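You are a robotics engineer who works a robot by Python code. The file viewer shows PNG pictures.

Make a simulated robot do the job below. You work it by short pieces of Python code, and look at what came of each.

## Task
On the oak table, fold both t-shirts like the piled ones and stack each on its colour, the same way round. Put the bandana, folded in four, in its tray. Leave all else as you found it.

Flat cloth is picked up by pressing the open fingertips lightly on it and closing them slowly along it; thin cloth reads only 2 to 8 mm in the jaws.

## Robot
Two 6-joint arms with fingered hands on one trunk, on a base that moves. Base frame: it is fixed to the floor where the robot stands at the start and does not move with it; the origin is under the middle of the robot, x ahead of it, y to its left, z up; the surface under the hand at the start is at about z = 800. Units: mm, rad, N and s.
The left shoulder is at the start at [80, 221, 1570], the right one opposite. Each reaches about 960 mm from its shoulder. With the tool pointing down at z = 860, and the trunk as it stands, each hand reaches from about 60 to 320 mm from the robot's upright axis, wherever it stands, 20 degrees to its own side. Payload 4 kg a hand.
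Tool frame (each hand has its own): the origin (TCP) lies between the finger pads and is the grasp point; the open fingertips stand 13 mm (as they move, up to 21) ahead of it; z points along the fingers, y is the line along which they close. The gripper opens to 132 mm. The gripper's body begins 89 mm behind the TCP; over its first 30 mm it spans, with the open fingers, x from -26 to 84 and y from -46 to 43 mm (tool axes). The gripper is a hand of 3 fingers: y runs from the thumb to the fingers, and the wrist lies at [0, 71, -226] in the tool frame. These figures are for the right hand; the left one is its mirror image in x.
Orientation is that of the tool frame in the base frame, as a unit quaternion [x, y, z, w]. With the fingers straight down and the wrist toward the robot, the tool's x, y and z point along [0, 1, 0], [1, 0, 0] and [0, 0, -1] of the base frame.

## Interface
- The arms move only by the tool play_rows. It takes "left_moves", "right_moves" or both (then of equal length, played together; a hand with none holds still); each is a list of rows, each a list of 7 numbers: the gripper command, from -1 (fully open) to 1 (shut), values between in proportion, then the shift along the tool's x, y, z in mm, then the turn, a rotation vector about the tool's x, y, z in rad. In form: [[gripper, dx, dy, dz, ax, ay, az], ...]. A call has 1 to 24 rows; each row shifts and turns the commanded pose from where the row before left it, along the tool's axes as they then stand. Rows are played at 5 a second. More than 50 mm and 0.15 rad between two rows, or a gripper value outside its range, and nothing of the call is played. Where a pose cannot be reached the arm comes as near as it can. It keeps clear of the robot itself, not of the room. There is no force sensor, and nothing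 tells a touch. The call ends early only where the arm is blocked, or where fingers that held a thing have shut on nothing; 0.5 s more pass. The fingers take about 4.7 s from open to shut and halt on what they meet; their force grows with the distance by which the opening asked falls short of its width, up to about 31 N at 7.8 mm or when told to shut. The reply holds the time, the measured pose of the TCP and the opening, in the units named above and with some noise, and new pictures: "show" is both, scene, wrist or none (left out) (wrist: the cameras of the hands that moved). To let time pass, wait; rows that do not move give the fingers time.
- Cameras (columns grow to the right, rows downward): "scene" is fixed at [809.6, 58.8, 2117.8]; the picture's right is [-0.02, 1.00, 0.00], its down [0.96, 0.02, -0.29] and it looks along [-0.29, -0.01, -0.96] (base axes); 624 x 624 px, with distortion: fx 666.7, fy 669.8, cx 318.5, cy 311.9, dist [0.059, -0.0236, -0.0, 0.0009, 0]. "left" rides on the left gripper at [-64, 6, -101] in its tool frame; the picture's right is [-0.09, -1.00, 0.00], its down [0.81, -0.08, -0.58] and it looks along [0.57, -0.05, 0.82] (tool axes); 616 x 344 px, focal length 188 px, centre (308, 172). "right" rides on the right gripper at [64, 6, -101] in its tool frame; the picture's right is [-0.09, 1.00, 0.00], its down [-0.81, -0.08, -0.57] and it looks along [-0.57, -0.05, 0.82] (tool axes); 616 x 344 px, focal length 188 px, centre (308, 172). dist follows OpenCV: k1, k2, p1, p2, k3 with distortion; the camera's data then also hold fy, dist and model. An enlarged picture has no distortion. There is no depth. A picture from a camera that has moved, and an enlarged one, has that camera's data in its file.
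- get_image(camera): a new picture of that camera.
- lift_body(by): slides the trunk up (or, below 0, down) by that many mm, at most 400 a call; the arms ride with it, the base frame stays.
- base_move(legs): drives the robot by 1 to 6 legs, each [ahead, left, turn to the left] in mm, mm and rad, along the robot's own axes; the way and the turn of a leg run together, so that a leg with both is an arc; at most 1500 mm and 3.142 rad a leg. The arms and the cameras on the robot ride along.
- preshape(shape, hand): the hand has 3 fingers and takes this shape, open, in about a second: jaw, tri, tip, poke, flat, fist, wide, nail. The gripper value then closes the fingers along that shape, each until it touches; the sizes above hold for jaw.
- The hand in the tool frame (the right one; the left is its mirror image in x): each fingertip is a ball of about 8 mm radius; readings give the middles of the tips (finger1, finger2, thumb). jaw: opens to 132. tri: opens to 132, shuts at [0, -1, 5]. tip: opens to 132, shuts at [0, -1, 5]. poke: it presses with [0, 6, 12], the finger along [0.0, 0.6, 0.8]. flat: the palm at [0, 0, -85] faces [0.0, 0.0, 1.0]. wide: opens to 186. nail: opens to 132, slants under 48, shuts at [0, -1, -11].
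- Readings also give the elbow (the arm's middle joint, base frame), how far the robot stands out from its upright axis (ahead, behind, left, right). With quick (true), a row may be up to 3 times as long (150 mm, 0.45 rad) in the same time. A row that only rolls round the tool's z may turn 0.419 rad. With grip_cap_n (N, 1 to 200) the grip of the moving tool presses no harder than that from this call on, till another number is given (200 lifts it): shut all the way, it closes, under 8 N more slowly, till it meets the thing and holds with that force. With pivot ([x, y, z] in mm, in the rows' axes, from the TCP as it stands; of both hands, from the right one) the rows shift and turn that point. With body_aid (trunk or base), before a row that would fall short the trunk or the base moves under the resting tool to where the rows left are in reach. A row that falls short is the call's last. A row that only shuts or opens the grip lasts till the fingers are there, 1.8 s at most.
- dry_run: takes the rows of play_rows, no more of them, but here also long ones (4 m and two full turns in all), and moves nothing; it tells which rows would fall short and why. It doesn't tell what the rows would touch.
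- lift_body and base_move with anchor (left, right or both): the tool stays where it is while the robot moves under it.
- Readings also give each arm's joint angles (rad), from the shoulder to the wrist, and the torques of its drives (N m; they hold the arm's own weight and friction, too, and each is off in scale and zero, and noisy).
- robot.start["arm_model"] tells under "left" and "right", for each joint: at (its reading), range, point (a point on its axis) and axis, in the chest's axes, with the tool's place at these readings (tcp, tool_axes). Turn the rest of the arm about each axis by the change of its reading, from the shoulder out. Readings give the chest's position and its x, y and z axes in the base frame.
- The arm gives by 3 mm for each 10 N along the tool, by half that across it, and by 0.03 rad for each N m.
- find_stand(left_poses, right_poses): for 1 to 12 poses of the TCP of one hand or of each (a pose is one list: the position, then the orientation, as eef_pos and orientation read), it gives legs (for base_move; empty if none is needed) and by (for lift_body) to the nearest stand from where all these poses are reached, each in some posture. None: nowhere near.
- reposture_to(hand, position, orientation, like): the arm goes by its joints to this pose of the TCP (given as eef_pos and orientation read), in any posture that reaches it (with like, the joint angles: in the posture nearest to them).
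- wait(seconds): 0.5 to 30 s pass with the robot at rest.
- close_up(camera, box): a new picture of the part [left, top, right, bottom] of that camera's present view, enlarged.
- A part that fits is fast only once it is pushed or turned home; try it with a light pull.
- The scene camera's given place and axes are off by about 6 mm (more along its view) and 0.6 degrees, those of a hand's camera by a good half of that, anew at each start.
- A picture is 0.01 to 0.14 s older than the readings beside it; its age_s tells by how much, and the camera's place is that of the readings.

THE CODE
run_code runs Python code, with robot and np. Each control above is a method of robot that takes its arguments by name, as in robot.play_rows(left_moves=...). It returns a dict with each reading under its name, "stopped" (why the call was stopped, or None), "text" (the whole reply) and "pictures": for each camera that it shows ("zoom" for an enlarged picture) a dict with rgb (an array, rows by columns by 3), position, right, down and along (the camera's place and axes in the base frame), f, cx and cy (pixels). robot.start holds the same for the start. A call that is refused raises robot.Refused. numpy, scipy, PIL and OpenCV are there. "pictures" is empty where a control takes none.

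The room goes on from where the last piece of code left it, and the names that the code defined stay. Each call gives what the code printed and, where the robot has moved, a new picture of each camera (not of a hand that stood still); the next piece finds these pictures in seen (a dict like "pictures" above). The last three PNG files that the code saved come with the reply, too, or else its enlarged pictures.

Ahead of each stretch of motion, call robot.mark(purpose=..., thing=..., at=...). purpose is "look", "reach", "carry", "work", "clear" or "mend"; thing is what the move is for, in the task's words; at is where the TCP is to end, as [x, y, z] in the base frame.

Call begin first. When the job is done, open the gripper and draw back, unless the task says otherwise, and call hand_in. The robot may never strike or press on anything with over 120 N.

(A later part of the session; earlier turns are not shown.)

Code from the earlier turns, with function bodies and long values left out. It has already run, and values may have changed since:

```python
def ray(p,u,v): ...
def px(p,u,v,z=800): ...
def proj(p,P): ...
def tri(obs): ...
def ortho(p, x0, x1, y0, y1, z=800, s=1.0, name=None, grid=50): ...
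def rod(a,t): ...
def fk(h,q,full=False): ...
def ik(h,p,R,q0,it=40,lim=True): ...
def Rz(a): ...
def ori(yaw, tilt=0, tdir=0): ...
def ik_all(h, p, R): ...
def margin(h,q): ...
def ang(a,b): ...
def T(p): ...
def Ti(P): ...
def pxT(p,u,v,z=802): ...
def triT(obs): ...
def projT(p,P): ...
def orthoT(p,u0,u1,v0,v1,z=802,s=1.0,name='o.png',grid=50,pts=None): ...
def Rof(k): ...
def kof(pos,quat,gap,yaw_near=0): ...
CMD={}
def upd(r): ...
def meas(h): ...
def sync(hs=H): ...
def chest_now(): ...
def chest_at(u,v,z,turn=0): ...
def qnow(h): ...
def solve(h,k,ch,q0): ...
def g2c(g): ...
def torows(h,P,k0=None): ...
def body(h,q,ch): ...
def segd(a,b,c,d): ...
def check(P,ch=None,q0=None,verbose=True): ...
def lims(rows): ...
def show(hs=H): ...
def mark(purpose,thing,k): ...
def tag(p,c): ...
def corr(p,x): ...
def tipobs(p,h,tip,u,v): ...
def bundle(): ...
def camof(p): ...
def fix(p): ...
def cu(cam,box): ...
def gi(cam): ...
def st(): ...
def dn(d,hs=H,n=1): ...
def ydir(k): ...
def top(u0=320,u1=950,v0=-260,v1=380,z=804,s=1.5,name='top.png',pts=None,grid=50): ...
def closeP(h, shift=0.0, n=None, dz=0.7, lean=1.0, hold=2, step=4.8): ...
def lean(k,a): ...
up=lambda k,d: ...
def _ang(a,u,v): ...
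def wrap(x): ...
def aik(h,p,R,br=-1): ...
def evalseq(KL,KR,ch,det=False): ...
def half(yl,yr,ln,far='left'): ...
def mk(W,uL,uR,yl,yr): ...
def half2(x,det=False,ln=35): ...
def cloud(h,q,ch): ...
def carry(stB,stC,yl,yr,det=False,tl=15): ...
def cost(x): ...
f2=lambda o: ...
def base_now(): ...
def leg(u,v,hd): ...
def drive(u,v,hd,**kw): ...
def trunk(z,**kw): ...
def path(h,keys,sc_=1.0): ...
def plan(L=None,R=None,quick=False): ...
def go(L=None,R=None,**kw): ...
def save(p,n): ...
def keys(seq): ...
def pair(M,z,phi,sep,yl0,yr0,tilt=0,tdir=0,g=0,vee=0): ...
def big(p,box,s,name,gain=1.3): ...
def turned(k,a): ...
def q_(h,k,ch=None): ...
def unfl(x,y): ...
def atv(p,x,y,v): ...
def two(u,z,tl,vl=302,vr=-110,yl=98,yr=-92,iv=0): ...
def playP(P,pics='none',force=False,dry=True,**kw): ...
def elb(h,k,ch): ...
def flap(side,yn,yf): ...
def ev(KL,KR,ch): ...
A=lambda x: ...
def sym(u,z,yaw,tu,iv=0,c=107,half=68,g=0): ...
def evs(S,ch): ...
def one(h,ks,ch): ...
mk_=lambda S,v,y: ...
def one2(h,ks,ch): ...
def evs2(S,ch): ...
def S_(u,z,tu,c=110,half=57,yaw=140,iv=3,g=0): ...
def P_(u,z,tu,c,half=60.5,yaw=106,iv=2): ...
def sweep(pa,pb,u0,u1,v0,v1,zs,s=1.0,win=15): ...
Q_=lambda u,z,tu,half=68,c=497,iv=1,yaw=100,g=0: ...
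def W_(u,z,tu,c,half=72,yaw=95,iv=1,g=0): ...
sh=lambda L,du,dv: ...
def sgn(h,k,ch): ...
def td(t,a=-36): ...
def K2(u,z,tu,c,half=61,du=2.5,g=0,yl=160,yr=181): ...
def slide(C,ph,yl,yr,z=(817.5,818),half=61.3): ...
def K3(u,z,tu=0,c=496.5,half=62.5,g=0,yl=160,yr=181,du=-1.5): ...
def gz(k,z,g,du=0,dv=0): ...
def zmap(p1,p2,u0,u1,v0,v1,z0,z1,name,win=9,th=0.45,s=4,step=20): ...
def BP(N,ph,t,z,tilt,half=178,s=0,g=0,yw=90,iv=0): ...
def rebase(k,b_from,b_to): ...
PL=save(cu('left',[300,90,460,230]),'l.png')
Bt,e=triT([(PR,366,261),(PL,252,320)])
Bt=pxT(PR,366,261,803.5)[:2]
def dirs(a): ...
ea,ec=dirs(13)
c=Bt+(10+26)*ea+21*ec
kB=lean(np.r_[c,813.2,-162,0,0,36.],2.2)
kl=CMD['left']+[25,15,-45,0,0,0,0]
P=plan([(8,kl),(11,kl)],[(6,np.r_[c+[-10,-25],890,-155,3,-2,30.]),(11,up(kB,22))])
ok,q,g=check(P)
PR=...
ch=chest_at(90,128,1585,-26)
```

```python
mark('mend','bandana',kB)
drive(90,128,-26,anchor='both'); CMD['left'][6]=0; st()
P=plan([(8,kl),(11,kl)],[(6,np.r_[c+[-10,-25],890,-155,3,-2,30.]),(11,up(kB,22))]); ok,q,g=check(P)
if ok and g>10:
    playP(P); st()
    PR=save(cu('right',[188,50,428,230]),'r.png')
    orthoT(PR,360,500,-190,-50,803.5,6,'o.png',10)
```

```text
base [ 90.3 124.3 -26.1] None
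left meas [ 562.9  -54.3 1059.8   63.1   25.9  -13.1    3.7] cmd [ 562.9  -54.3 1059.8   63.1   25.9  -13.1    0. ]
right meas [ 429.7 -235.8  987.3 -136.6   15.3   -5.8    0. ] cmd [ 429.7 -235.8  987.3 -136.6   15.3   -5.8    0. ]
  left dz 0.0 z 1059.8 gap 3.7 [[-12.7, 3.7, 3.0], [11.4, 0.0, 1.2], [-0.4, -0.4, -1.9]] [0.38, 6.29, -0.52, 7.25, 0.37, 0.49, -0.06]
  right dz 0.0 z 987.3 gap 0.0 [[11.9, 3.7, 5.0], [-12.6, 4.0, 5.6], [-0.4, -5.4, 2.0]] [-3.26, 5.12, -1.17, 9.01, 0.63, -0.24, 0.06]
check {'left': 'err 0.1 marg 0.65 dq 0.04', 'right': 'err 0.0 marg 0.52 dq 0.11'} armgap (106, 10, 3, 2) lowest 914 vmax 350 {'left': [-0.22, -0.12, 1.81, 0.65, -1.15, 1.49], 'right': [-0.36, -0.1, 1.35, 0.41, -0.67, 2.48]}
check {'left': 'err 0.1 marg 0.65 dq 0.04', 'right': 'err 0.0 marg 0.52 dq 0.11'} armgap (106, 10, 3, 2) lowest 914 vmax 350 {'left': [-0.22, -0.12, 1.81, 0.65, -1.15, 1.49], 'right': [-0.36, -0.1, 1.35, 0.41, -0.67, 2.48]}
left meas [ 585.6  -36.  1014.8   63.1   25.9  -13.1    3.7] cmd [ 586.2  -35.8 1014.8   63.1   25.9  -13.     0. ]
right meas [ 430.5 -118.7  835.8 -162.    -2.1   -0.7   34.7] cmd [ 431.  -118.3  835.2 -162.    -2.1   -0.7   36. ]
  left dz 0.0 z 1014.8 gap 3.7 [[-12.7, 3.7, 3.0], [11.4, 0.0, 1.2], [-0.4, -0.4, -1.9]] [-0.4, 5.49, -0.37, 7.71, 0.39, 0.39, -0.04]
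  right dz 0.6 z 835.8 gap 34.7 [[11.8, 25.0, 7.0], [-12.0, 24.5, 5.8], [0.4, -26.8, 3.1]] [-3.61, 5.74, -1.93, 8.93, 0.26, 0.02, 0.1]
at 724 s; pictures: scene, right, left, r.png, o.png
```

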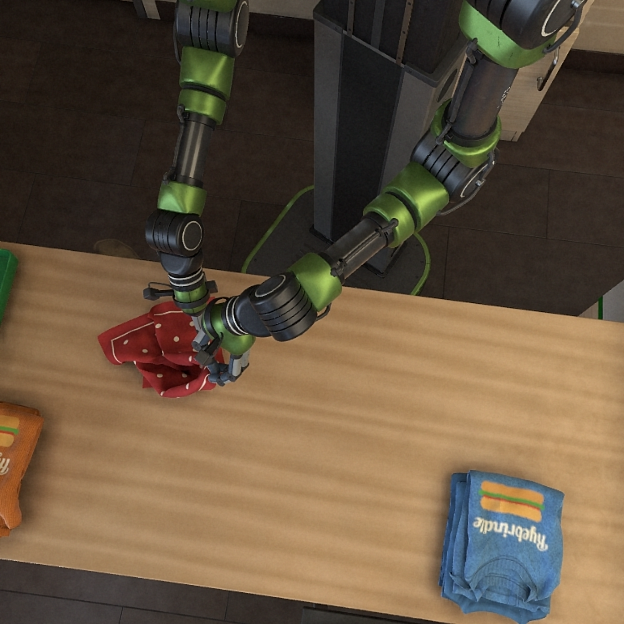

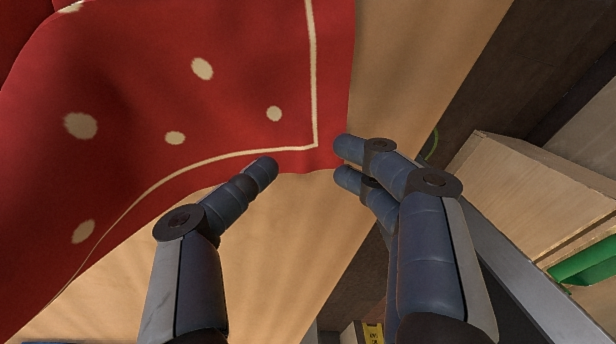

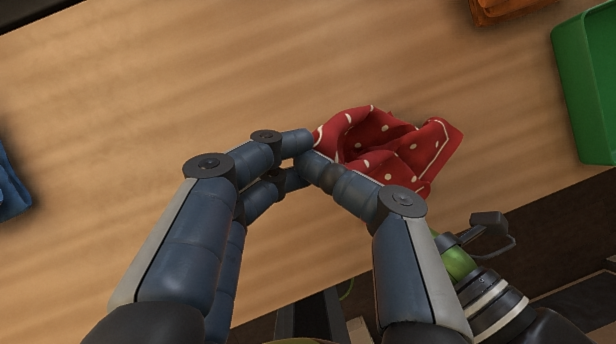

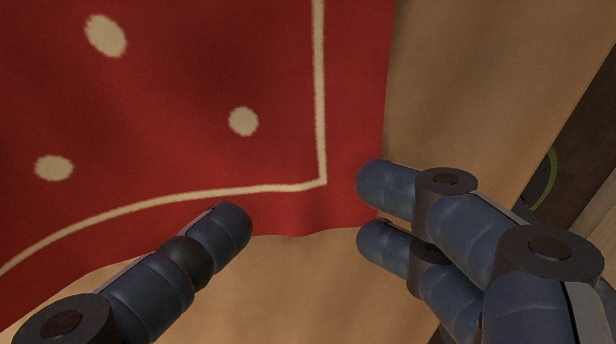

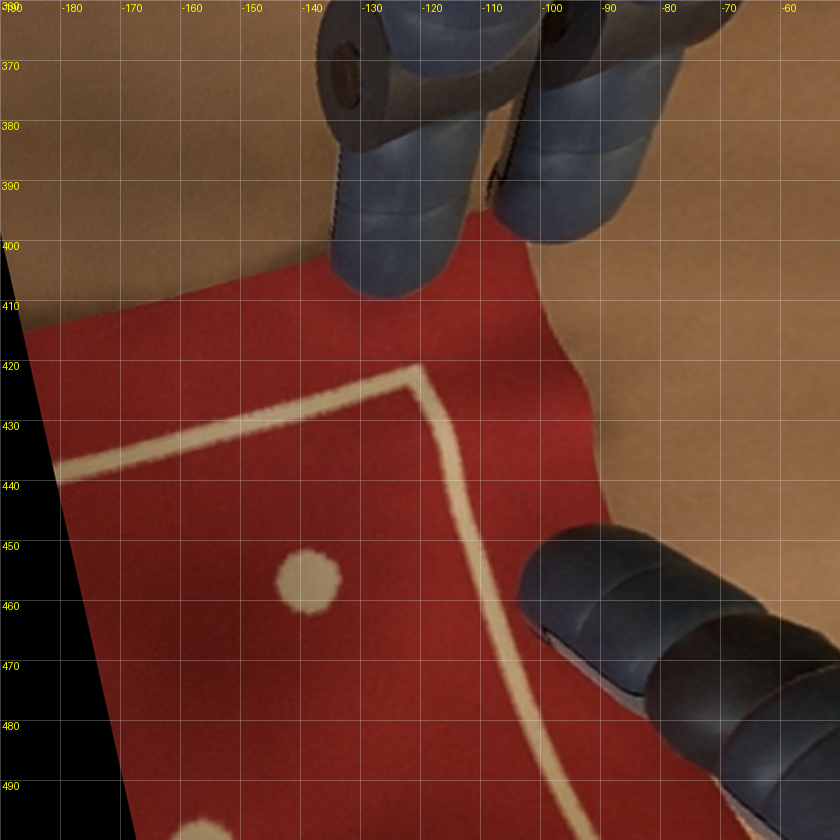

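```python
def closeQ(h,shift=0.0,n=9,dz=0.0,l0=2.4,dlt=2.2,hold=2,lmax=6.5):
    k0=CMD[h].copy(); P=[]
    for i in range(1,n+1):
        k=k0.copy(); k[6]=k0[6]*(1-i/n); gl=k0[6]*(1-(i-1)/n)
        k[:3]+=ydir(k0)*shift*i/n; k[2]+=dz*i/n
        k[4:6]+=(min(lmax,np.degrees(np.arctan(dlt/(gl+14))))-l0)*ydir(k0)[:2]; P.append(k)
    return np.array(P+[P[-1].copy()]*hold)
kB=lean(np.r_[kB[:2]+2*ea,813,-163,0,0,36.],2.4)
go(R=[(3,up(kB,2)),(5,kB)]); st()
playP({'right':closeQ('right',shift=-12,dz=-0.3)}); st()
PR=save(cu('right',[208,90,408,250]),'r.png')
```

```text
check {'right': 'err 0.0 marg 0.52 dq 0.06'} armgap (107, 0, 3, 2) lowest 892 vmax 351 {'right': [-0.37, -0.07, 1.24, 0.42, -0.6, 2.47]}
right meas [ 433.4 -118.1  815.5 -163.    -1.9   -0.6   34.7] cmd [ 433.  -117.9  813.  -163.    -2.3   -0.7   36. ]
  left dz 0.3 z 1015.1 gap 3.7 [[-12.7, 3.7, 3.0], [11.4, 0.0, 1.2], [-0.4, -0.4, -1.9]] [-0.13, 6.2, -0.36, 7.32, 0.4, 0.47, -0.04]
  right dz 2.5 z 815.5 gap 34.7 [[11.8, 25.0, 7.0], [-12.0, 24.5, 5.8], [-0.3, -26.3, 3.8]] [-3.06, 4.24, -2.39, 6.64, 0.36, -0.69, 0.0]
check {'right': 'err 0.1 marg 0.42 dq 0.03'} armgap (85, 8, 3, 2) lowest 891 vmax 351 {'right': [-0.4, 0.0, 1.18, 0.33, -0.65, 2.58]}
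right meas [ 443.6 -114.5  812.9 -163.    -6.1   -1.8    6.1] cmd [ 444.4 -114.4  812.7 -163.    -6.2   -1.9    0. ]
  left dz 0.2 z 1015.0 gap 3.7 [[-12.7, 3.7, 3.0], [11.4, 0.0, 1.2], [-0.4, -0.4, -1.9]] [-0.39, 5.8, -0.4, 7.52, 0.35, 0.39, -0.02]
  right dz 0.2 z 812.9 gap 6.1 [[12.1, 5.1, 3.6], [-12.7, 6.3, 2.7], [0.7, -4.2, -1.1]] [-3.39, 8.0, -2.18, 7.53, 0.22, -0.24, 0.05]
at 727 s; pictures: scene, right, r.png
```

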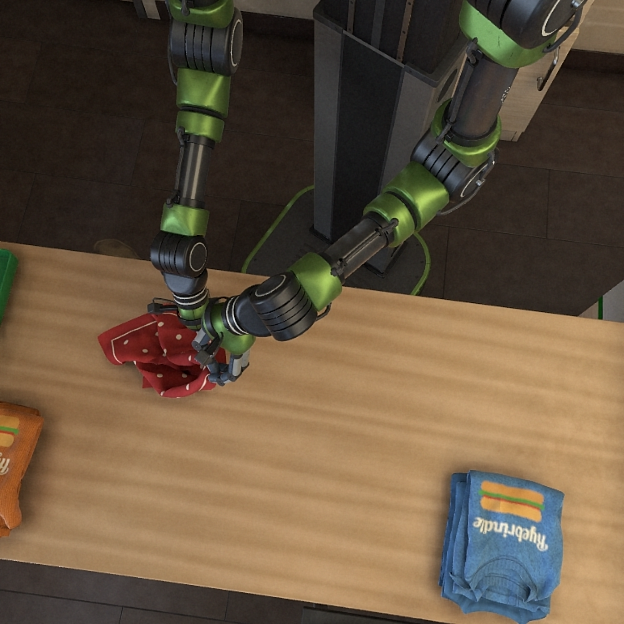

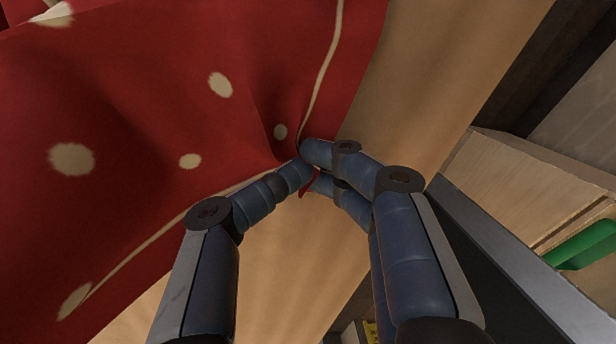

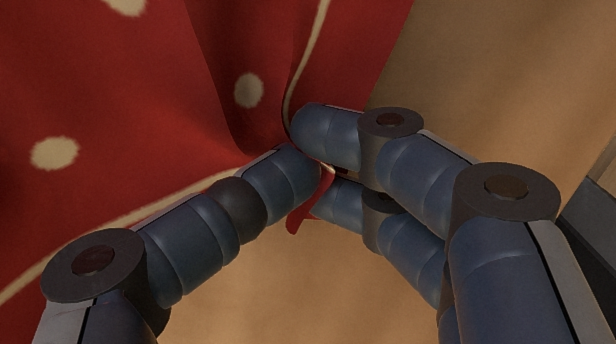

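```python
N=(520,0); ph=-27
k1=CMD['right']+[0,-8,45,3,4,0,0]
kl,kr=BP(N,ph,20,1100,38,half=140,s=-40)
P=plan([(3,CMD['left']+[0,4,5,0,0,0,0]),(20,kl)],[(3,k1),(20,kr)]); ok,q,g=check(P)
if ok and g>10:
    mark('work','bandana',kr); playP(P); st()
    a=save(cu('scene',[60,200,360,500]),'a.png')
```

```text
check {'left': 'err 0.1 marg 0.37 dq 0.04', 'right': 'err 0.0 marg 0.37 dq 0.08'} armgap (87, 0, 3, 2) lowest 906 vmax 376 {'left': [0.12, -0.35, 2.2, 0.79, -1.37, 1.23], 'right': [-0.2, -0.35, 2.2, 0.62, -1.15, 1.49]}
check {'left': 'err 0.1 marg 0.37 dq 0.04', 'right': 'err 0.0 marg 0.37 dq 0.08'} armgap (87, 0, 3, 2) lowest 906 vmax 376 {'left': [0.12, -0.35, 2.2, 0.79, -1.37, 1.23], 'right': [-0.2, -0.35, 2.2, 0.62, -1.15, 1.49]}
left meas [ 582.4   79.8 1099.6   63.2   33.9  -17.2    3.1] cmd [ 583.2   80.  1100.    63.    33.9  -17.3    0. ]
right meas [ 454.7 -169.2 1100.9 -117.    34.   -17.3    5.4] cmd [ 456.1 -169.5 1100.  -117.    33.9  -17.3    0. ]
  left dz -0.4 z 1099.6 gap 3.1 [[-11.5, 2.8, 3.5], [11.4, 0.0, 1.2], [0.6, -0.4, -1.8]] [-0.12, 1.24, -0.56, 7.45, 0.39, 0.52, -0.01]
  right dz 0.9 z 1100.9 gap 5.4 [[11.7, 4.5, 3.1], [-12.7, 6.3, 2.7], [0.7, -4.2, -1.1]] [-2.4, 1.04, -2.49, 9.86, 0.53, 0.13, -0.21]
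at 732 s; pictures: scene, right, left, a.png
```

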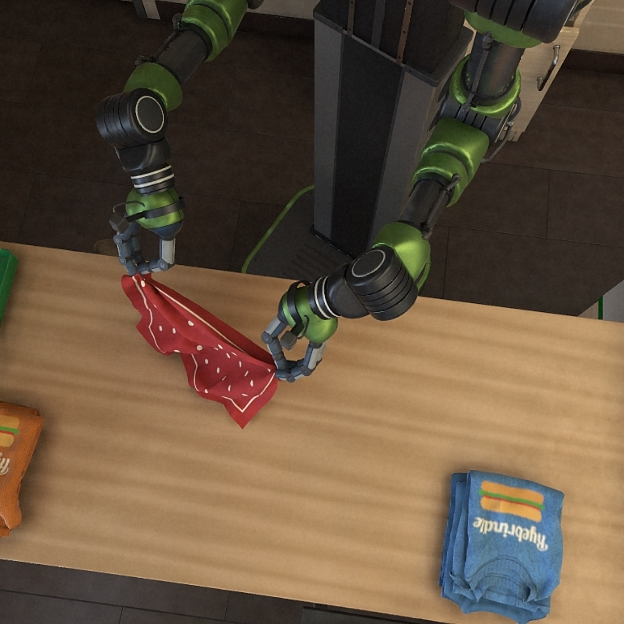

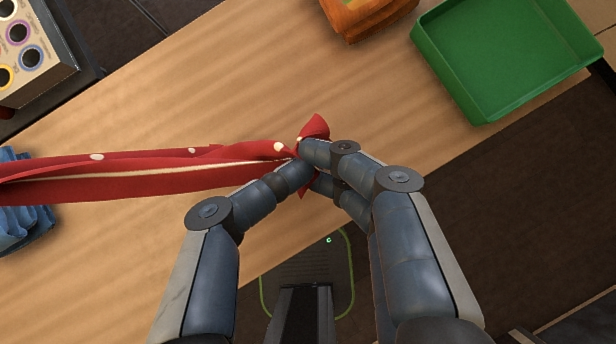

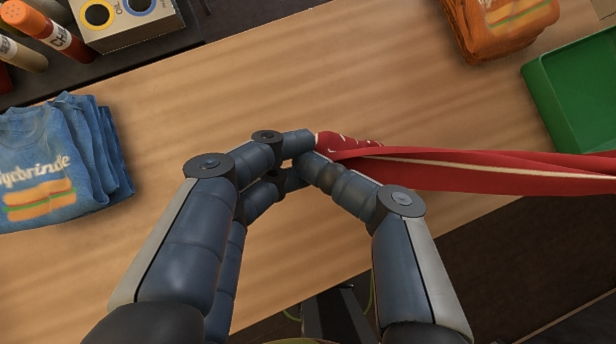

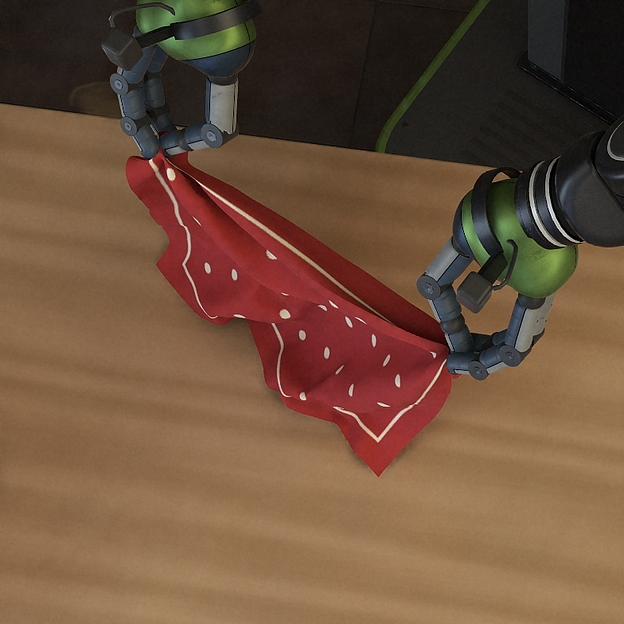

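```python
for t,z,tl in ((0,1200,62),(-20,1200,68),(-40,1200,72),(-30,1200,66)):
    print(t,z,tl,np.round(ev(*[[k] for k in BP(N,ph,t,z,tl,half=140,s=-30)],chest_now()),2))
kl,kr=BP(N,ph,-20,1200,68,half=140,s=-30)
P=plan([(8,kl)],[(8,kr)]); ok,q,g=check(P)
if ok and g>10:
    mark('work','bandana',kr); playP(P); st()
    a=save(cu('scene',[60,150,360,450]),'a.png')
```

```text
0 1200 62 [  0.1 188.1   7.4]
-20 1200 68 [  0.2 188.1 -10.3]
-40 1200 72 [  0.2 188.1 -30.7]
-30 1200 66 [  0.1 188.1 -15.1]
check {'left': 'err 0.0 marg 0.17 dq 0.10', 'right': 'err 0.0 marg 0.17 dq 0.08'} armgap (188, 6, 3, 3) lowest 1160 vmax 386 {'left': [0.29, -0.66, 2.4, 1.15, -1.12, 0.6], 'right': [-0.43, -0.66, 2.39, 0.56, -0.54, 1.25]}
check {'left': 'err 0.0 marg 0.17 dq 0.10', 'right': 'err 0.0 marg 0.17 dq 0.08'} armgap (188, 6, 3, 3) lowest 1160 vmax 386 {'left': [0.29, -0.66, 2.4, 1.15, -1.12, 0.6], 'right': [-0.43, -0.66, 2.39, 0.56, -0.54, 1.25]}
Traceback (most recent call last):
  File "code259", line 6, in <module>
    mark('work','bandana',kr); playP(P); st()
                               ~~~~~^^^
  File "code114", line 12, in playP
    if not dr.startswith('every'): raise Exception('dry run: '+dr[:600])
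                                   ^^^^^^^^^^^^^^^^^^^^^^^^^^^^^^^^^^^^^
Exception: dry run: left hand would fall short: row 7, 8 (row 7: the arm would meet the robot's body; short by 4.0 mm and 0.017 rad; no clear posture reaches the last pose from here; it does with the base 71.0 mm ahead and 71.0 to the left; it does with the tool turned by [0.14, 0.209, 0.0] rad about the base axes; with body_aid the robot looks for a place from which the rows are in reach)
left fingertips at the last pose, as now bent (base frame): [[568.0, 41.0, 1209.0], [557.0, 45.0, 1188.0], [559.0, 44.0, 1200.0]]
right fingertips at the last pose, as now bent (base frame): [[409.0, -198.0, 1210.0], [400.0, -1
at 733 s; pictures: scene
```

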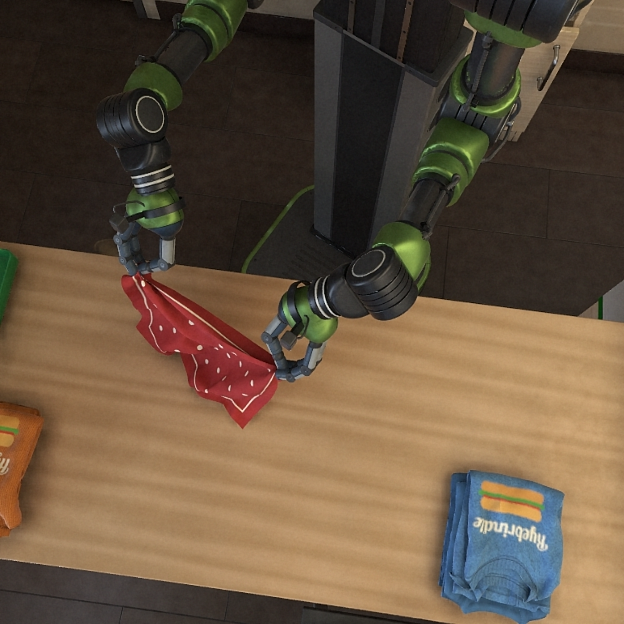

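```python
kl,kr=BP(N,ph,10,1200,60,half=140,s=-5)
print(ev([kl],[kr],chest_now()))
P=plan([(8,kl)],[(8,kr)]); ok,q,g=check(P)
if ok and g>10:
    mark('work','bandana',kr); playP(P); st()
    a=save(cu('scene',[80,170,380,470]),'a.png')
```

```text
(np.float64(0.17231355839310947), np.float64(188.07229624932614), np.float64(-1.7916532860809298))
check {'left': 'err 0.0 marg 0.17 dq 0.05', 'right': 'err 0.0 marg 0.18 dq 0.05'} armgap (188, 0, 3, 3) lowest 1161 vmax 375 {'left': [0.34, -0.49, 2.39, 1.04, -1.32, 0.85], 'right': [-0.45, -0.48, 2.39, 0.4, -0.79, 1.52]}
check {'left': 'err 0.0 marg 0.17 dq 0.05', 'right': 'err 0.0 marg 0.18 dq 0.05'} armgap (188, 0, 3, 3) lowest 1161 vmax 375 {'left': [0.34, -0.49, 2.39, 1.04, -1.32, 0.85], 'right': [-0.45, -0.48, 2.39, 0.4, -0.79, 1.52]}
Traceback (most recent call last):
  File "code260", line 5, in <module>
    mark('work','bandana',kr); playP(P); st()
                               ~~~~~^^^
  File "code114", line 12, in playP
    if not dr.startswith('every'): raise Exception('dry run: '+dr[:600])
                                   ^^^^^^^^^^^^^^^^^^^^^^^^^^^^^^^^^^^^^
Exception: dry run: left hand would fall short: row 8 (row 8: the arm would meet the robot's body; short by 10.0 mm and 0.035 rad; no clear posture reaches the last pose from here; it does with the base 71.0 mm ahead and 71.0 to the left; it does with the tool turned by [-0.105, 0.07, -0.227] rad about the base axes; with body_aid the robot looks for a place from which the rows are in reach)
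left fingertips at the last pose, as now bent (base frame): [[608.0, 45.0, 1208.0], [595.0, 50.0, 1188.0], [598.0, 48.0, 1200.0]]
right fingertips at the last pose, as now bent (base frame): [[449.0, -194.0, 1209.0], [438.0,
at 733 s; pictures: scene
```

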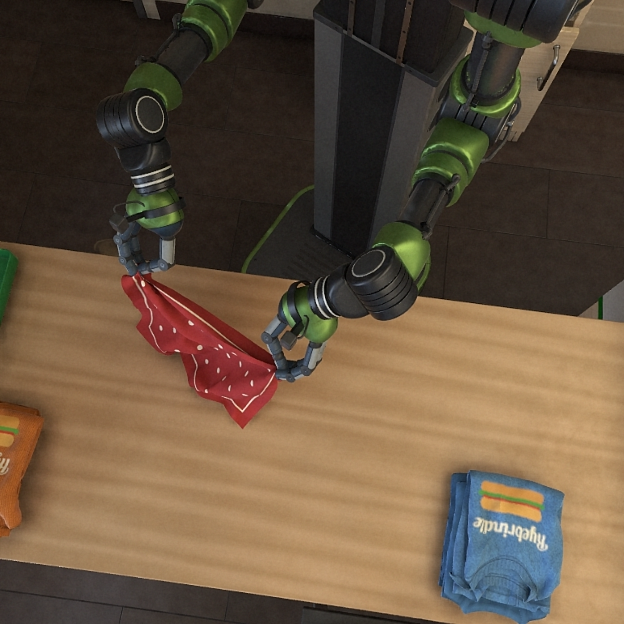

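```python
N=tuple(np.array([520,0])-70*np.array([-np.sin(np.radians(ph)),np.cos(np.radians(ph))])); print(N)
for t,z,tl in ((10,1200,60),(0,1200,62),(-20,1200,68),(20,1200,55)):
    print(t,z,tl,np.round(ev(*[[k] for k in BP(N,ph,t,z,tl,half=140)],chest_now()),2))
kl,kr=BP(N,ph,10,1200,58,half=140)
P=plan([(8,kl)],[(8,kr)]); ok,q,g=check(P)
if ok and g>10:
    mark('work','bandana',kr); playP(P); st()
    a=save(cu('scene',[60,150,360,450]),'a.png')
```

```text
(np.float64(488.2206650182317), np.float64(-62.37045669318575))
10 1200 60 [  0.1 188.   46.5]
0 1200 62 [  0.1 188.   46.4]
-20 1200 68 [  0.2 188.   45.7]
20 1200 55 [  0.1 188.   46.7]
check {'left': 'err 0.0 marg 0.14 dq 0.04', 'right': 'err 0.0 marg 0.13 dq 0.05'} armgap (188, 7, 3, 3) lowest 1162 vmax 411 {'left': [-0.0, -0.51, 2.43, 0.83, -1.09, 1.09], 'right': [-0.11, -0.52, 2.43, 0.73, -0.99, 1.2]}
check {'left': 'err 0.0 marg 0.14 dq 0.04', 'right': 'err 0.0 marg 0.13 dq 0.05'} armgap (188, 7, 3, 3) lowest 1162 vmax 411 {'left': [-0.0, -0.51, 2.43, 0.83, -1.09, 1.09], 'right': [-0.11, -0.52, 2.43, 0.73, -0.99, 1.2]}
left meas [ 560.    58.1 1199.7   63.1   51.7  -26.2    3.1] cmd [ 560.7   57.8 1200.    63.    51.7  -26.3    0. ]
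right meas [ 432.3 -191.4 1200.7 -117.3   51.7  -26.6    5.4] cmd [ 433.6 -191.7 1200.  -117.    51.7  -26.3    0. ]
  left dz -0.3 z 1199.7 gap 3.1 [[-11.5, 2.8, 3.5], [11.4, 0.0, 1.2], [0.6, -0.4, -1.8]] [0.01, -1.69, -0.43, 7.64, 0.54, 0.67, -0.13]
  right dz 0.7 z 1200.7 gap 5.4 [[11.7, 4.5, 3.1], [-12.7, 6.3, 2.7], [0.7, -4.2, -1.1]] [-4.01, -2.89, -2.18, 9.66, 0.44, 0.49, -0.12]
at 736 s; pictures: scene, right, left, a.png
```

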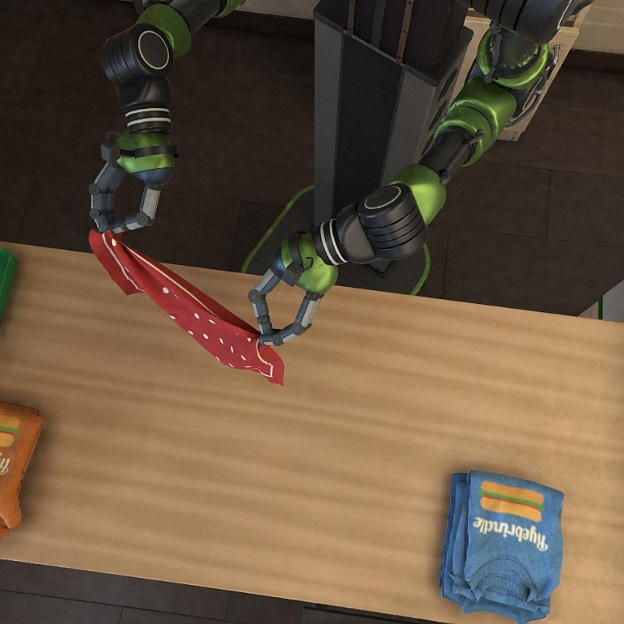

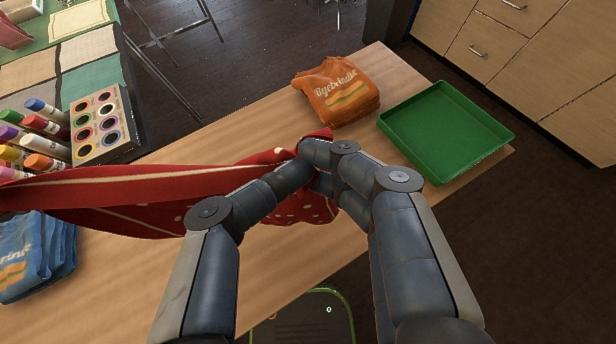

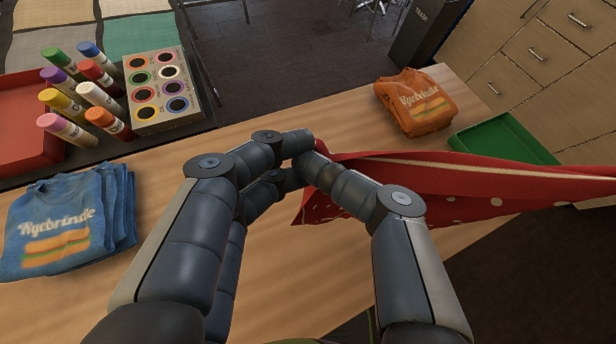

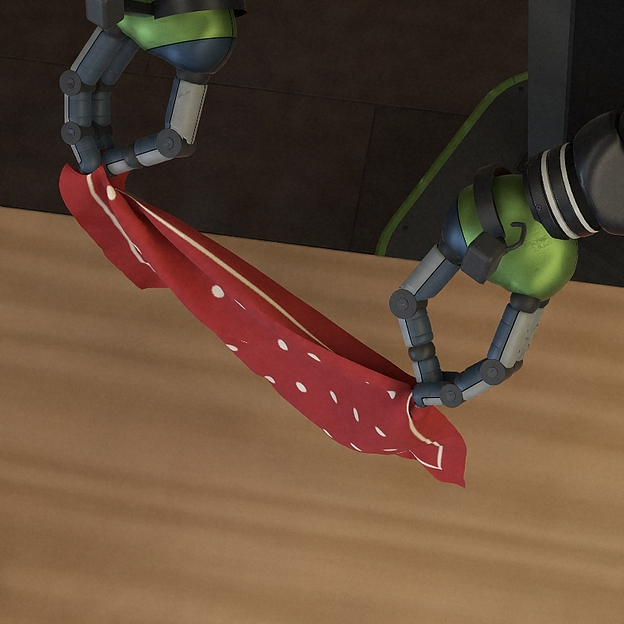

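```python
PS=a
PL=save(cu('left',[270,150,430,250]),'l.png'); PR=save(cu('right',[220,150,380,250]),'r.png')
pl=gi('left'); pr=gi('right')
print(triT([(PS,464,488),(pl,290,224)]),triT([(PS,140,290),(pr,326,225)]))
```

```text
(array([567.1,  70. , 877.3]), [1.1, 0.5]) (array([ 433.5, -219.8,  937.8]), [23.8, 10.7])
at 738 s; pictures: l.png, r.png
```

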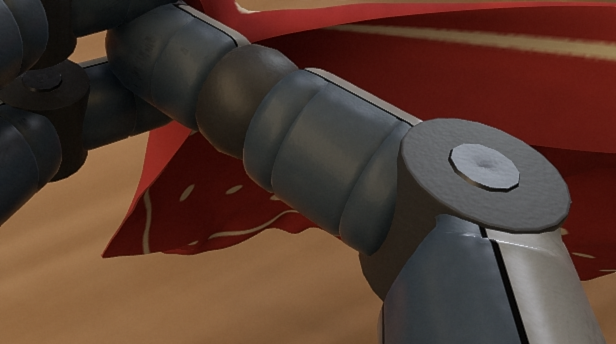

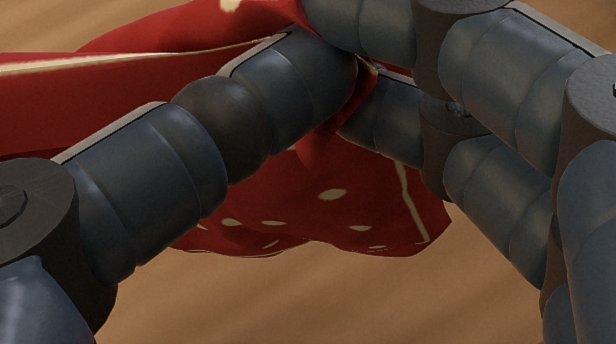

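```python
seq=[(3,BP(N,ph,14,1150,52,139,10)),(6,BP(N,ph,60,1110,46,139,22)),(11,BP(N,ph,150,1052,38,139,38)),(17,BP(N,ph,240,975,28,139,50))]
P=plan(*keys(seq)); ok,q,g=check(P)
if ok and g>10:
    mark('work','bandana',seq[-1][1][1]); playP(P); st()
    PS=top(380,860,-340,160,z=804,s=1.8,name='top.png')
```

```text
check {'left': 'err 0.0 marg 0.18 dq 0.13', 'right': 'err 0.0 marg 0.17 dq 0.13'} armgap (186, 4, 3, 3) lowest 1039 vmax 408 {'left': [0.09, 0.36, 1.11, 0.81, -1.2, 1.09], 'right': [-0.13, 0.35, 1.12, 0.75, -1.03, 1.28]}
check {'left': 'err 0.0 marg 0.18 dq 0.13', 'right': 'err 0.0 marg 0.17 dq 0.13'} armgap (186, 4, 3, 3) lowest 1039 vmax 408 {'left': [0.09, 0.36, 1.11, 0.81, -1.2, 1.09], 'right': [-0.13, 0.35, 1.12, 0.75, -1.03, 1.28]}
left meas [787.2  -2.5 974.9  62.8  25.  -12.7   3.1] cmd [787.9  -2.9 975.   63.   24.9 -12.7   0. ]
right meas [ 660.1 -250.9  975.8 -117.3   25.   -12.8    5.4] cmd [ 661.7 -250.6  975.  -117.    24.9  -12.7    0. ]
  left dz -0.1 z 974.9 gap 3.1 [[-11.5, 2.8, 3.5], [11.4, 0.0, 1.2], [0.6, -0.4, -1.8]] [0.28, 15.05, -0.29, 7.0, 0.62, 0.27, -0.05]
  right dz 0.8 z 975.8 gap 5.4 [[11.7, 4.5, 3.1], [-12.7, 6.3, 2.7], [0.7, -4.2, -1.1]] [-3.2, 16.47, -2.08, 9.1, 0.49, -0.03, -0.06]
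at 742 s; pictures: scene, right, left, top.png
```

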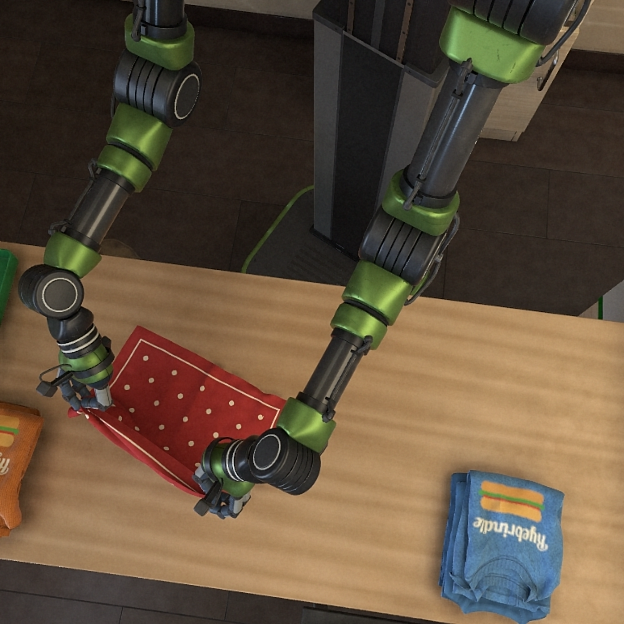

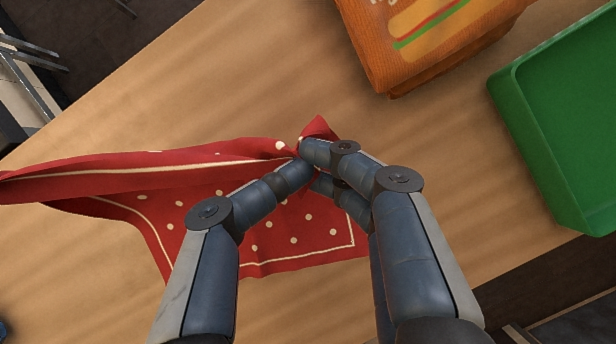

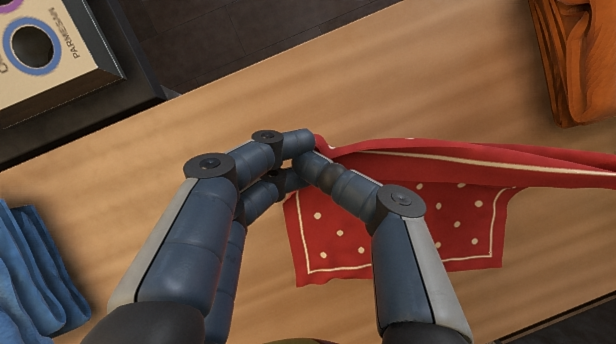

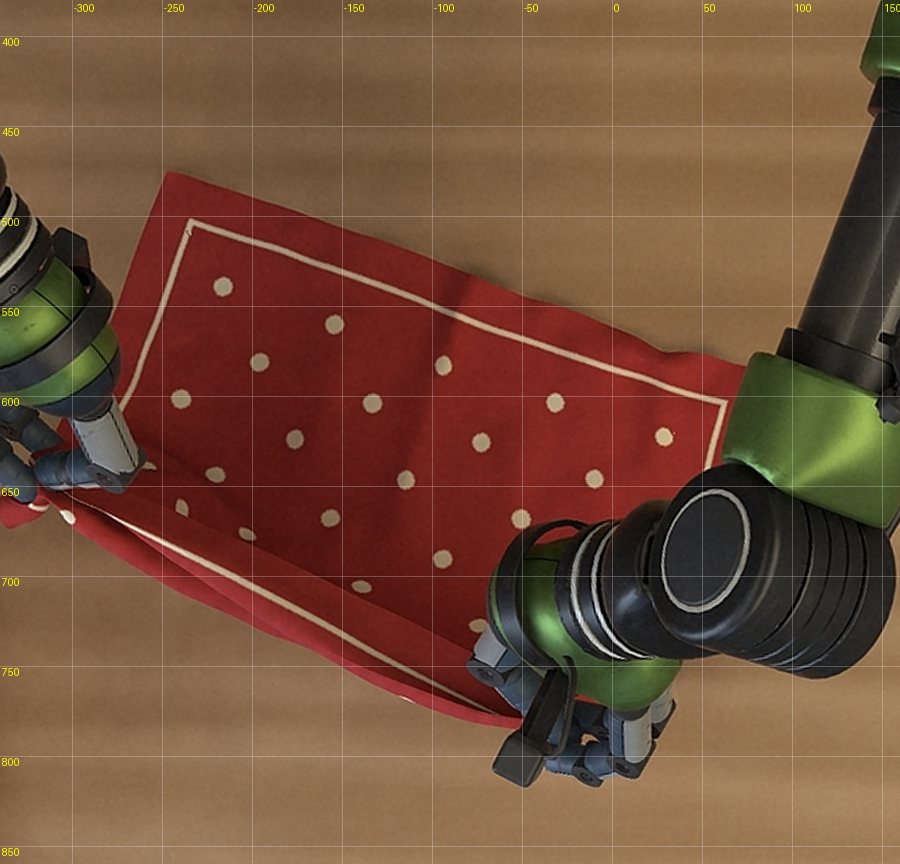

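```python
N=(532,-78.5); ph=-18.6
seq=[(3,BP(N,ph,165,966,28,139,12)),(7,BP(N,ph,110,936,24,139,10)),(11,BP(N,ph,62,888,17,139,10)),(15,BP(N,ph,38,848,11,139,10))]
P=plan(*keys(seq)); ok,q,g=check(P)
if ok and g>10:
    mark('work','bandana',seq[-1][1][1]); playP(P); st()
    PS=top(400,860,-340,160,z=804,s=1.8,name='top.png')
```

```text
check {'left': 'err 0.0 marg 0.84 dq 0.08', 'right': 'err 0.0 marg 0.81 dq 0.10'} armgap (185, 1, 3, 3) lowest 925 vmax 344 {'left': [0.02, 0.06, 1.19, 0.77, -1.11, 1.31], 'right': [-0.08, 0.24, 0.96, 0.78, -1.18, 1.14]}
check {'left': 'err 0.0 marg 0.84 dq 0.08', 'right': 'err 0.0 marg 0.81 dq 0.10'} armgap (185, 1, 3, 3) lowest 925 vmax 344 {'left': [0.02, 0.06, 1.19, 0.77, -1.11, 1.31], 'right': [-0.08, 0.24, 0.96, 0.78, -1.18, 1.14]}
left meas [615.5  50.4 847.6  71.5  10.6  -3.3   2. ] cmd [615.5  50.6 848.   71.4  10.4  -3.5   0. ]
right meas [ 525.9 -212.8  849.  -108.7   10.5   -3.5    5.1] cmd [ 526.9 -212.9  848.  -108.6   10.4   -3.5    0. ]
  left dz -0.4 z 847.6 gap 2.0 [[-12.0, 2.4, 3.3], [11.4, 0.0, 1.2], [0.6, -0.4, -1.8]] [-0.36, 8.89, -0.49, 6.01, 0.39, 0.05, 0.05]
  right dz 1.0 z 849.0 gap 5.1 [[12.3, 5.1, 2.9], [-12.7, 6.3, 2.7], [0.0, -3.1, -0.6]] [-3.05, 12.64, -1.83, 8.23, 0.54, -0.71, 0.0]
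at 746 s; pictures: scene, right, left, top.png
```

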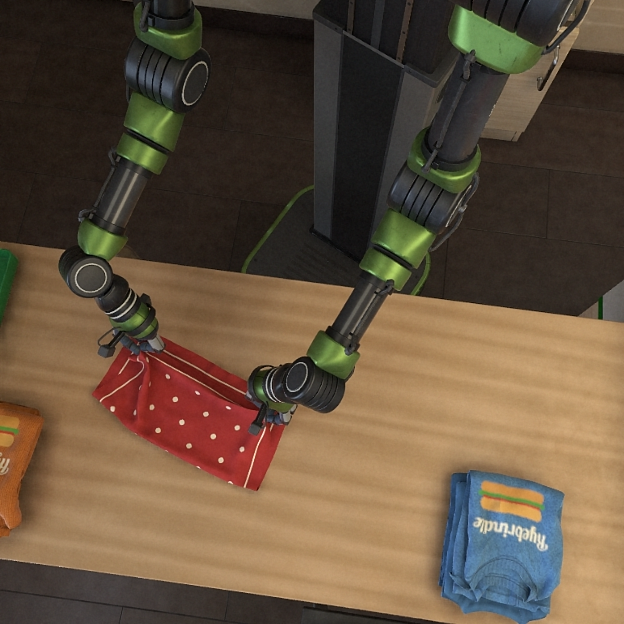

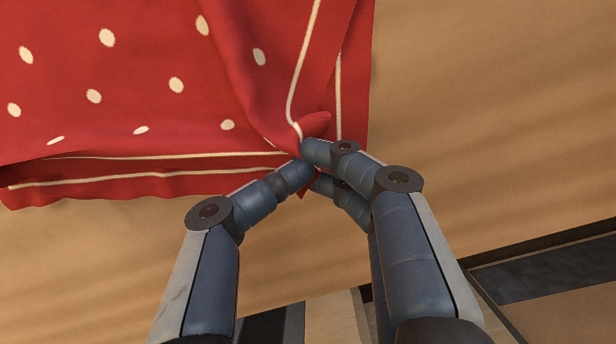

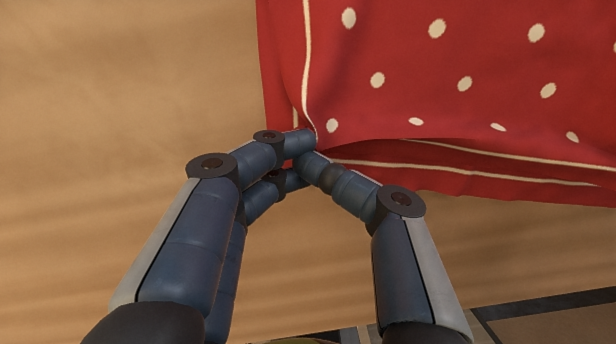

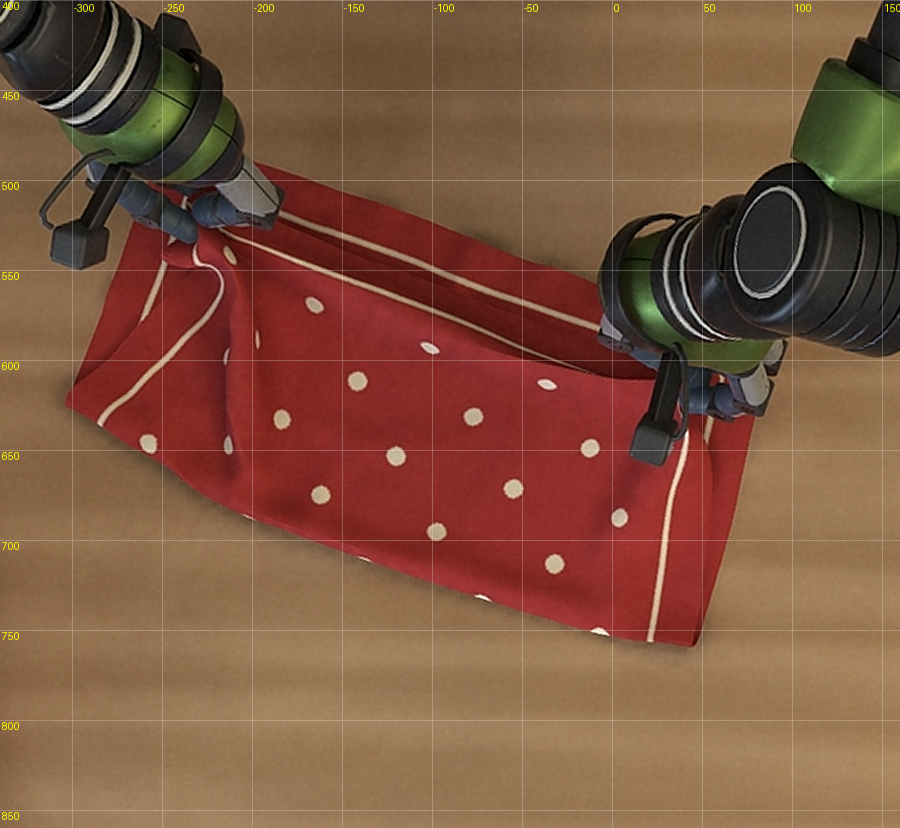

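```python
def openQ(h,gap,shift,n=7,z=None,l=3.0):
    k0=CMD[h].copy(); P=[]
    for i in range(1,n+1):
        k=k0.copy(); k[6]=gap*i/n; k[:3]+=ydir(k0)*shift*i/n
        if z is not None: k[2]+=(z-k0[2])*min(1,i/2)
        P.append(k)
    return np.array(P)
l1,r1=BP(N,ph,21,834,5,139,10); l2,r2=BP(N,ph,21,816,0,139,10); l2=lean(l2,2.5); r2=lean(r2,2.5); r2[2]=815
mark('work','bandana',r2)
go(L=[(3,l1),(7,l2)],R=[(3,r1),(7,r2)]); st()
playP({'left':openQ('left',16,10,z=816),'right':openQ('right',34,21,z=815.3)}); st()
kl=CMD['left'].copy(); kr=CMD['right'].copy()
mark('clear','bandana',up(kr,90))
go(L=[(2,up(kl,14)),(6,kl+[-25,55,100,0,0,0,8])],R=[(2,up(kr,14)),(6,kr+[-45,-25,100,0,0,0,-4])])
PS=top(420,820,-340,140,z=806,s=2,name='top.png')
```

```text
check {'left': 'err 0.0 marg 0.84 dq 0.04', 'right': 'err 0.0 marg 0.55 dq 0.07'} armgap (175, 6, 3, 3) lowest 894 vmax 344 {'left': [0.01, 0.19, 0.95, 0.72, -1.15, 1.39], 'right': [-0.11, 0.42, 0.58, 0.73, -1.15, 1.18]}
left meas [599.4  56.3 815.9  71.5   0.8   2.3   2. ] cmd [599.4  56.  816.   71.4   0.8   2.4   0. ]
right meas [ 510.1 -207.4  815.9 -108.6   -0.8   -2.6    5.1] cmd [ 510.8 -207.5  815.  -108.6   -0.8   -2.4    0. ]
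  left dz -0.1 z 815.9 gap 2.0 [[-12.0, 2.4, 3.3], [11.4, 0.0, 1.2], [0.6, -0.4, -1.8]] [-0.64, 10.31, -0.23, 5.3, 0.26, -0.05, 0.1]
  right dz 0.9 z 815.9 gap 5.1 [[12.3, 5.1, 2.9], [-12.7, 6.3, 2.7], [0.0, -3.1, -0.6]] [-2.92, 14.81, -2.18, 6.54, 0.52, -0.61, 0.14]
check {'left': 'err 0.1 marg 0.84 dq 0.02', 'right': 'err 0.0 marg 0.54 dq 0.07'} armgap (180, 0, 3, 3) lowest 894 vmax 344 {'left': [0.03, 0.18, 0.95, 0.72, -1.17, 1.37], 'right': [-0.06, 0.42, 0.58, 0.72, -1.17, 1.15]}
left meas [603.1  65.3 816.4  71.5   0.8   2.2  17.3] cmd [602.6  65.5 816.   71.4   0.8   2.4  16. ]
right meas [ 503.9 -227.3  816.7 -108.7   -0.7   -2.2   37.7] cmd [ 504.1 -227.4  815.3 -108.6   -0.8   -2.4   34. ]
  left dz 0.4 z 816.4 gap 17.3 [[-12.9, 16.5, 4.3], [12.5, 15.4, 5.0], [0.0, -18.6, 3.7]] [0.1, 9.38, -0.51, 4.19, 0.15, 0.02, -0.05]
  right dz 1.4 z 816.7 gap 37.7 [[11.2, 25.1, 4.8], [-12.0, 24.6, 4.9], [0.2, -29.5, 4.2]] [-2.26, 13.15, -1.82, 6.56, 0.09, -0.43, 0.0]
check {'left': 'err 0.0 marg 0.49 dq 0.16', 'right': 'err 0.0 marg 0.42 dq 0.17'} armgap (206, 0, 3, 3) lowest 899 vmax 344 {'left': [0.14, -0.05, 1.54, 0.65, -1.51, 1.52], 'right': [0.04, 0.15, 1.31, 0.64, -1.58, 1.37]}
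left meas [577.6 120.5 914.9  71.5   0.8   2.3  23.1] cmd [577.6 120.5 916.   71.4   0.8   2.4  24. ]
right meas [ 458.1 -252.6  915.2 -108.7   -0.8   -2.3   29.2] cmd [ 459.1 -252.4  915.3 -108.6   -0.8   -2.4   30. ]
at 753 s; pictures: scene, right, left, top.png
```

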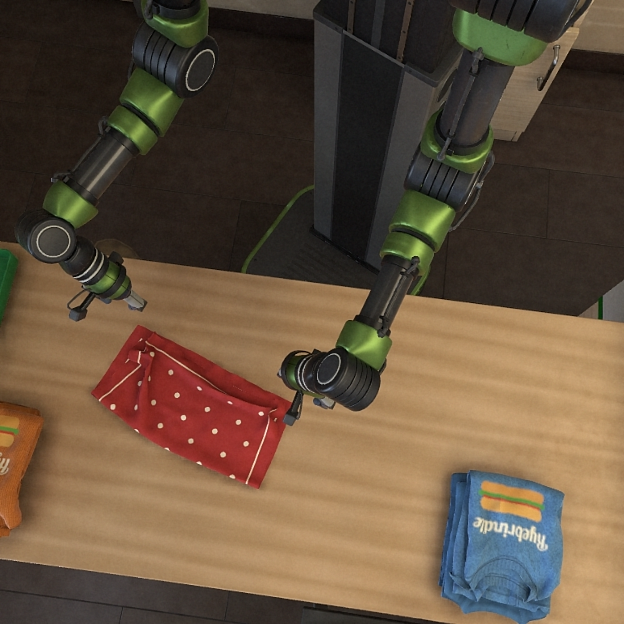

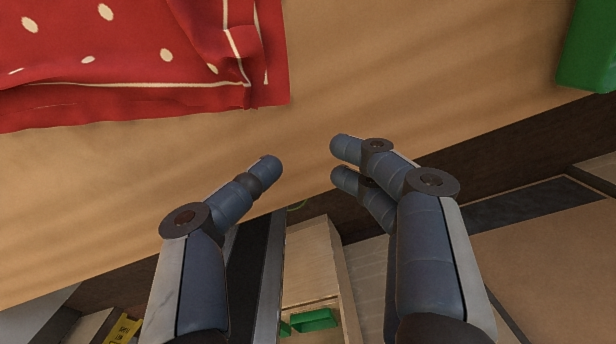

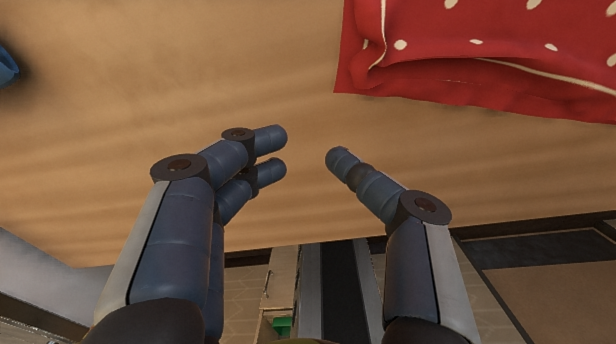

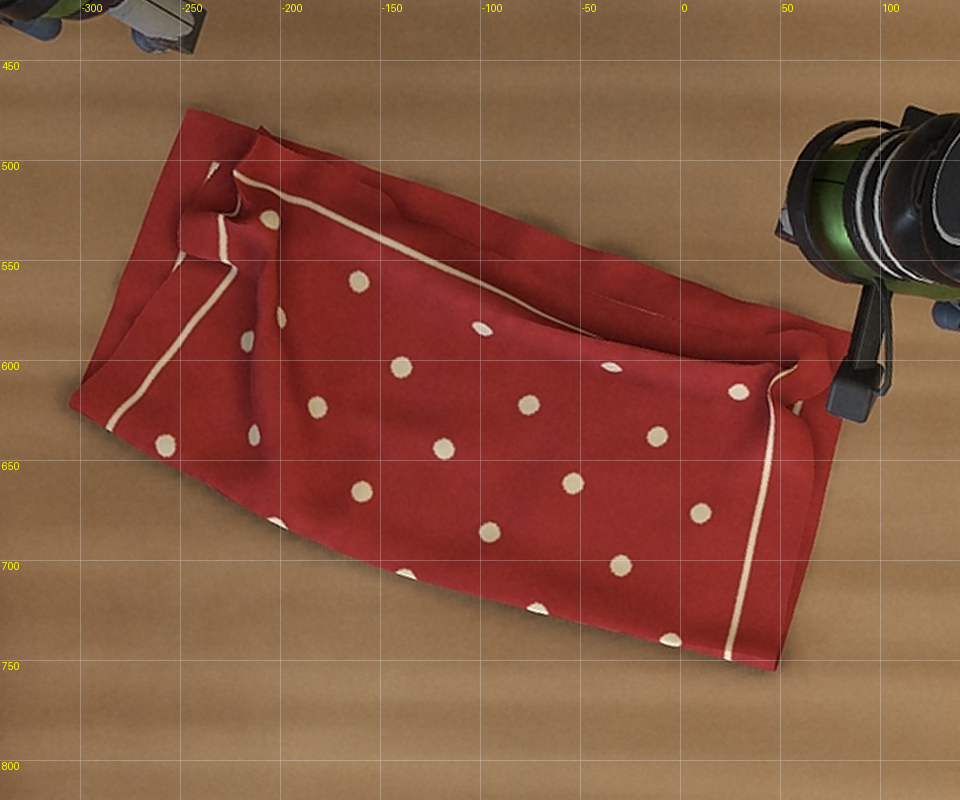

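```python
PR=save(cu('right',[140,0,320,130]),'r.png'); PL=save(cu('left',[320,0,540,130]),'l.png')
PS=top(455,665,-320,-130,z=808,s=4.5,name='top.png',grid=10)
```

```text
at 753 s; pictures: r.png, l.png, top.png
```

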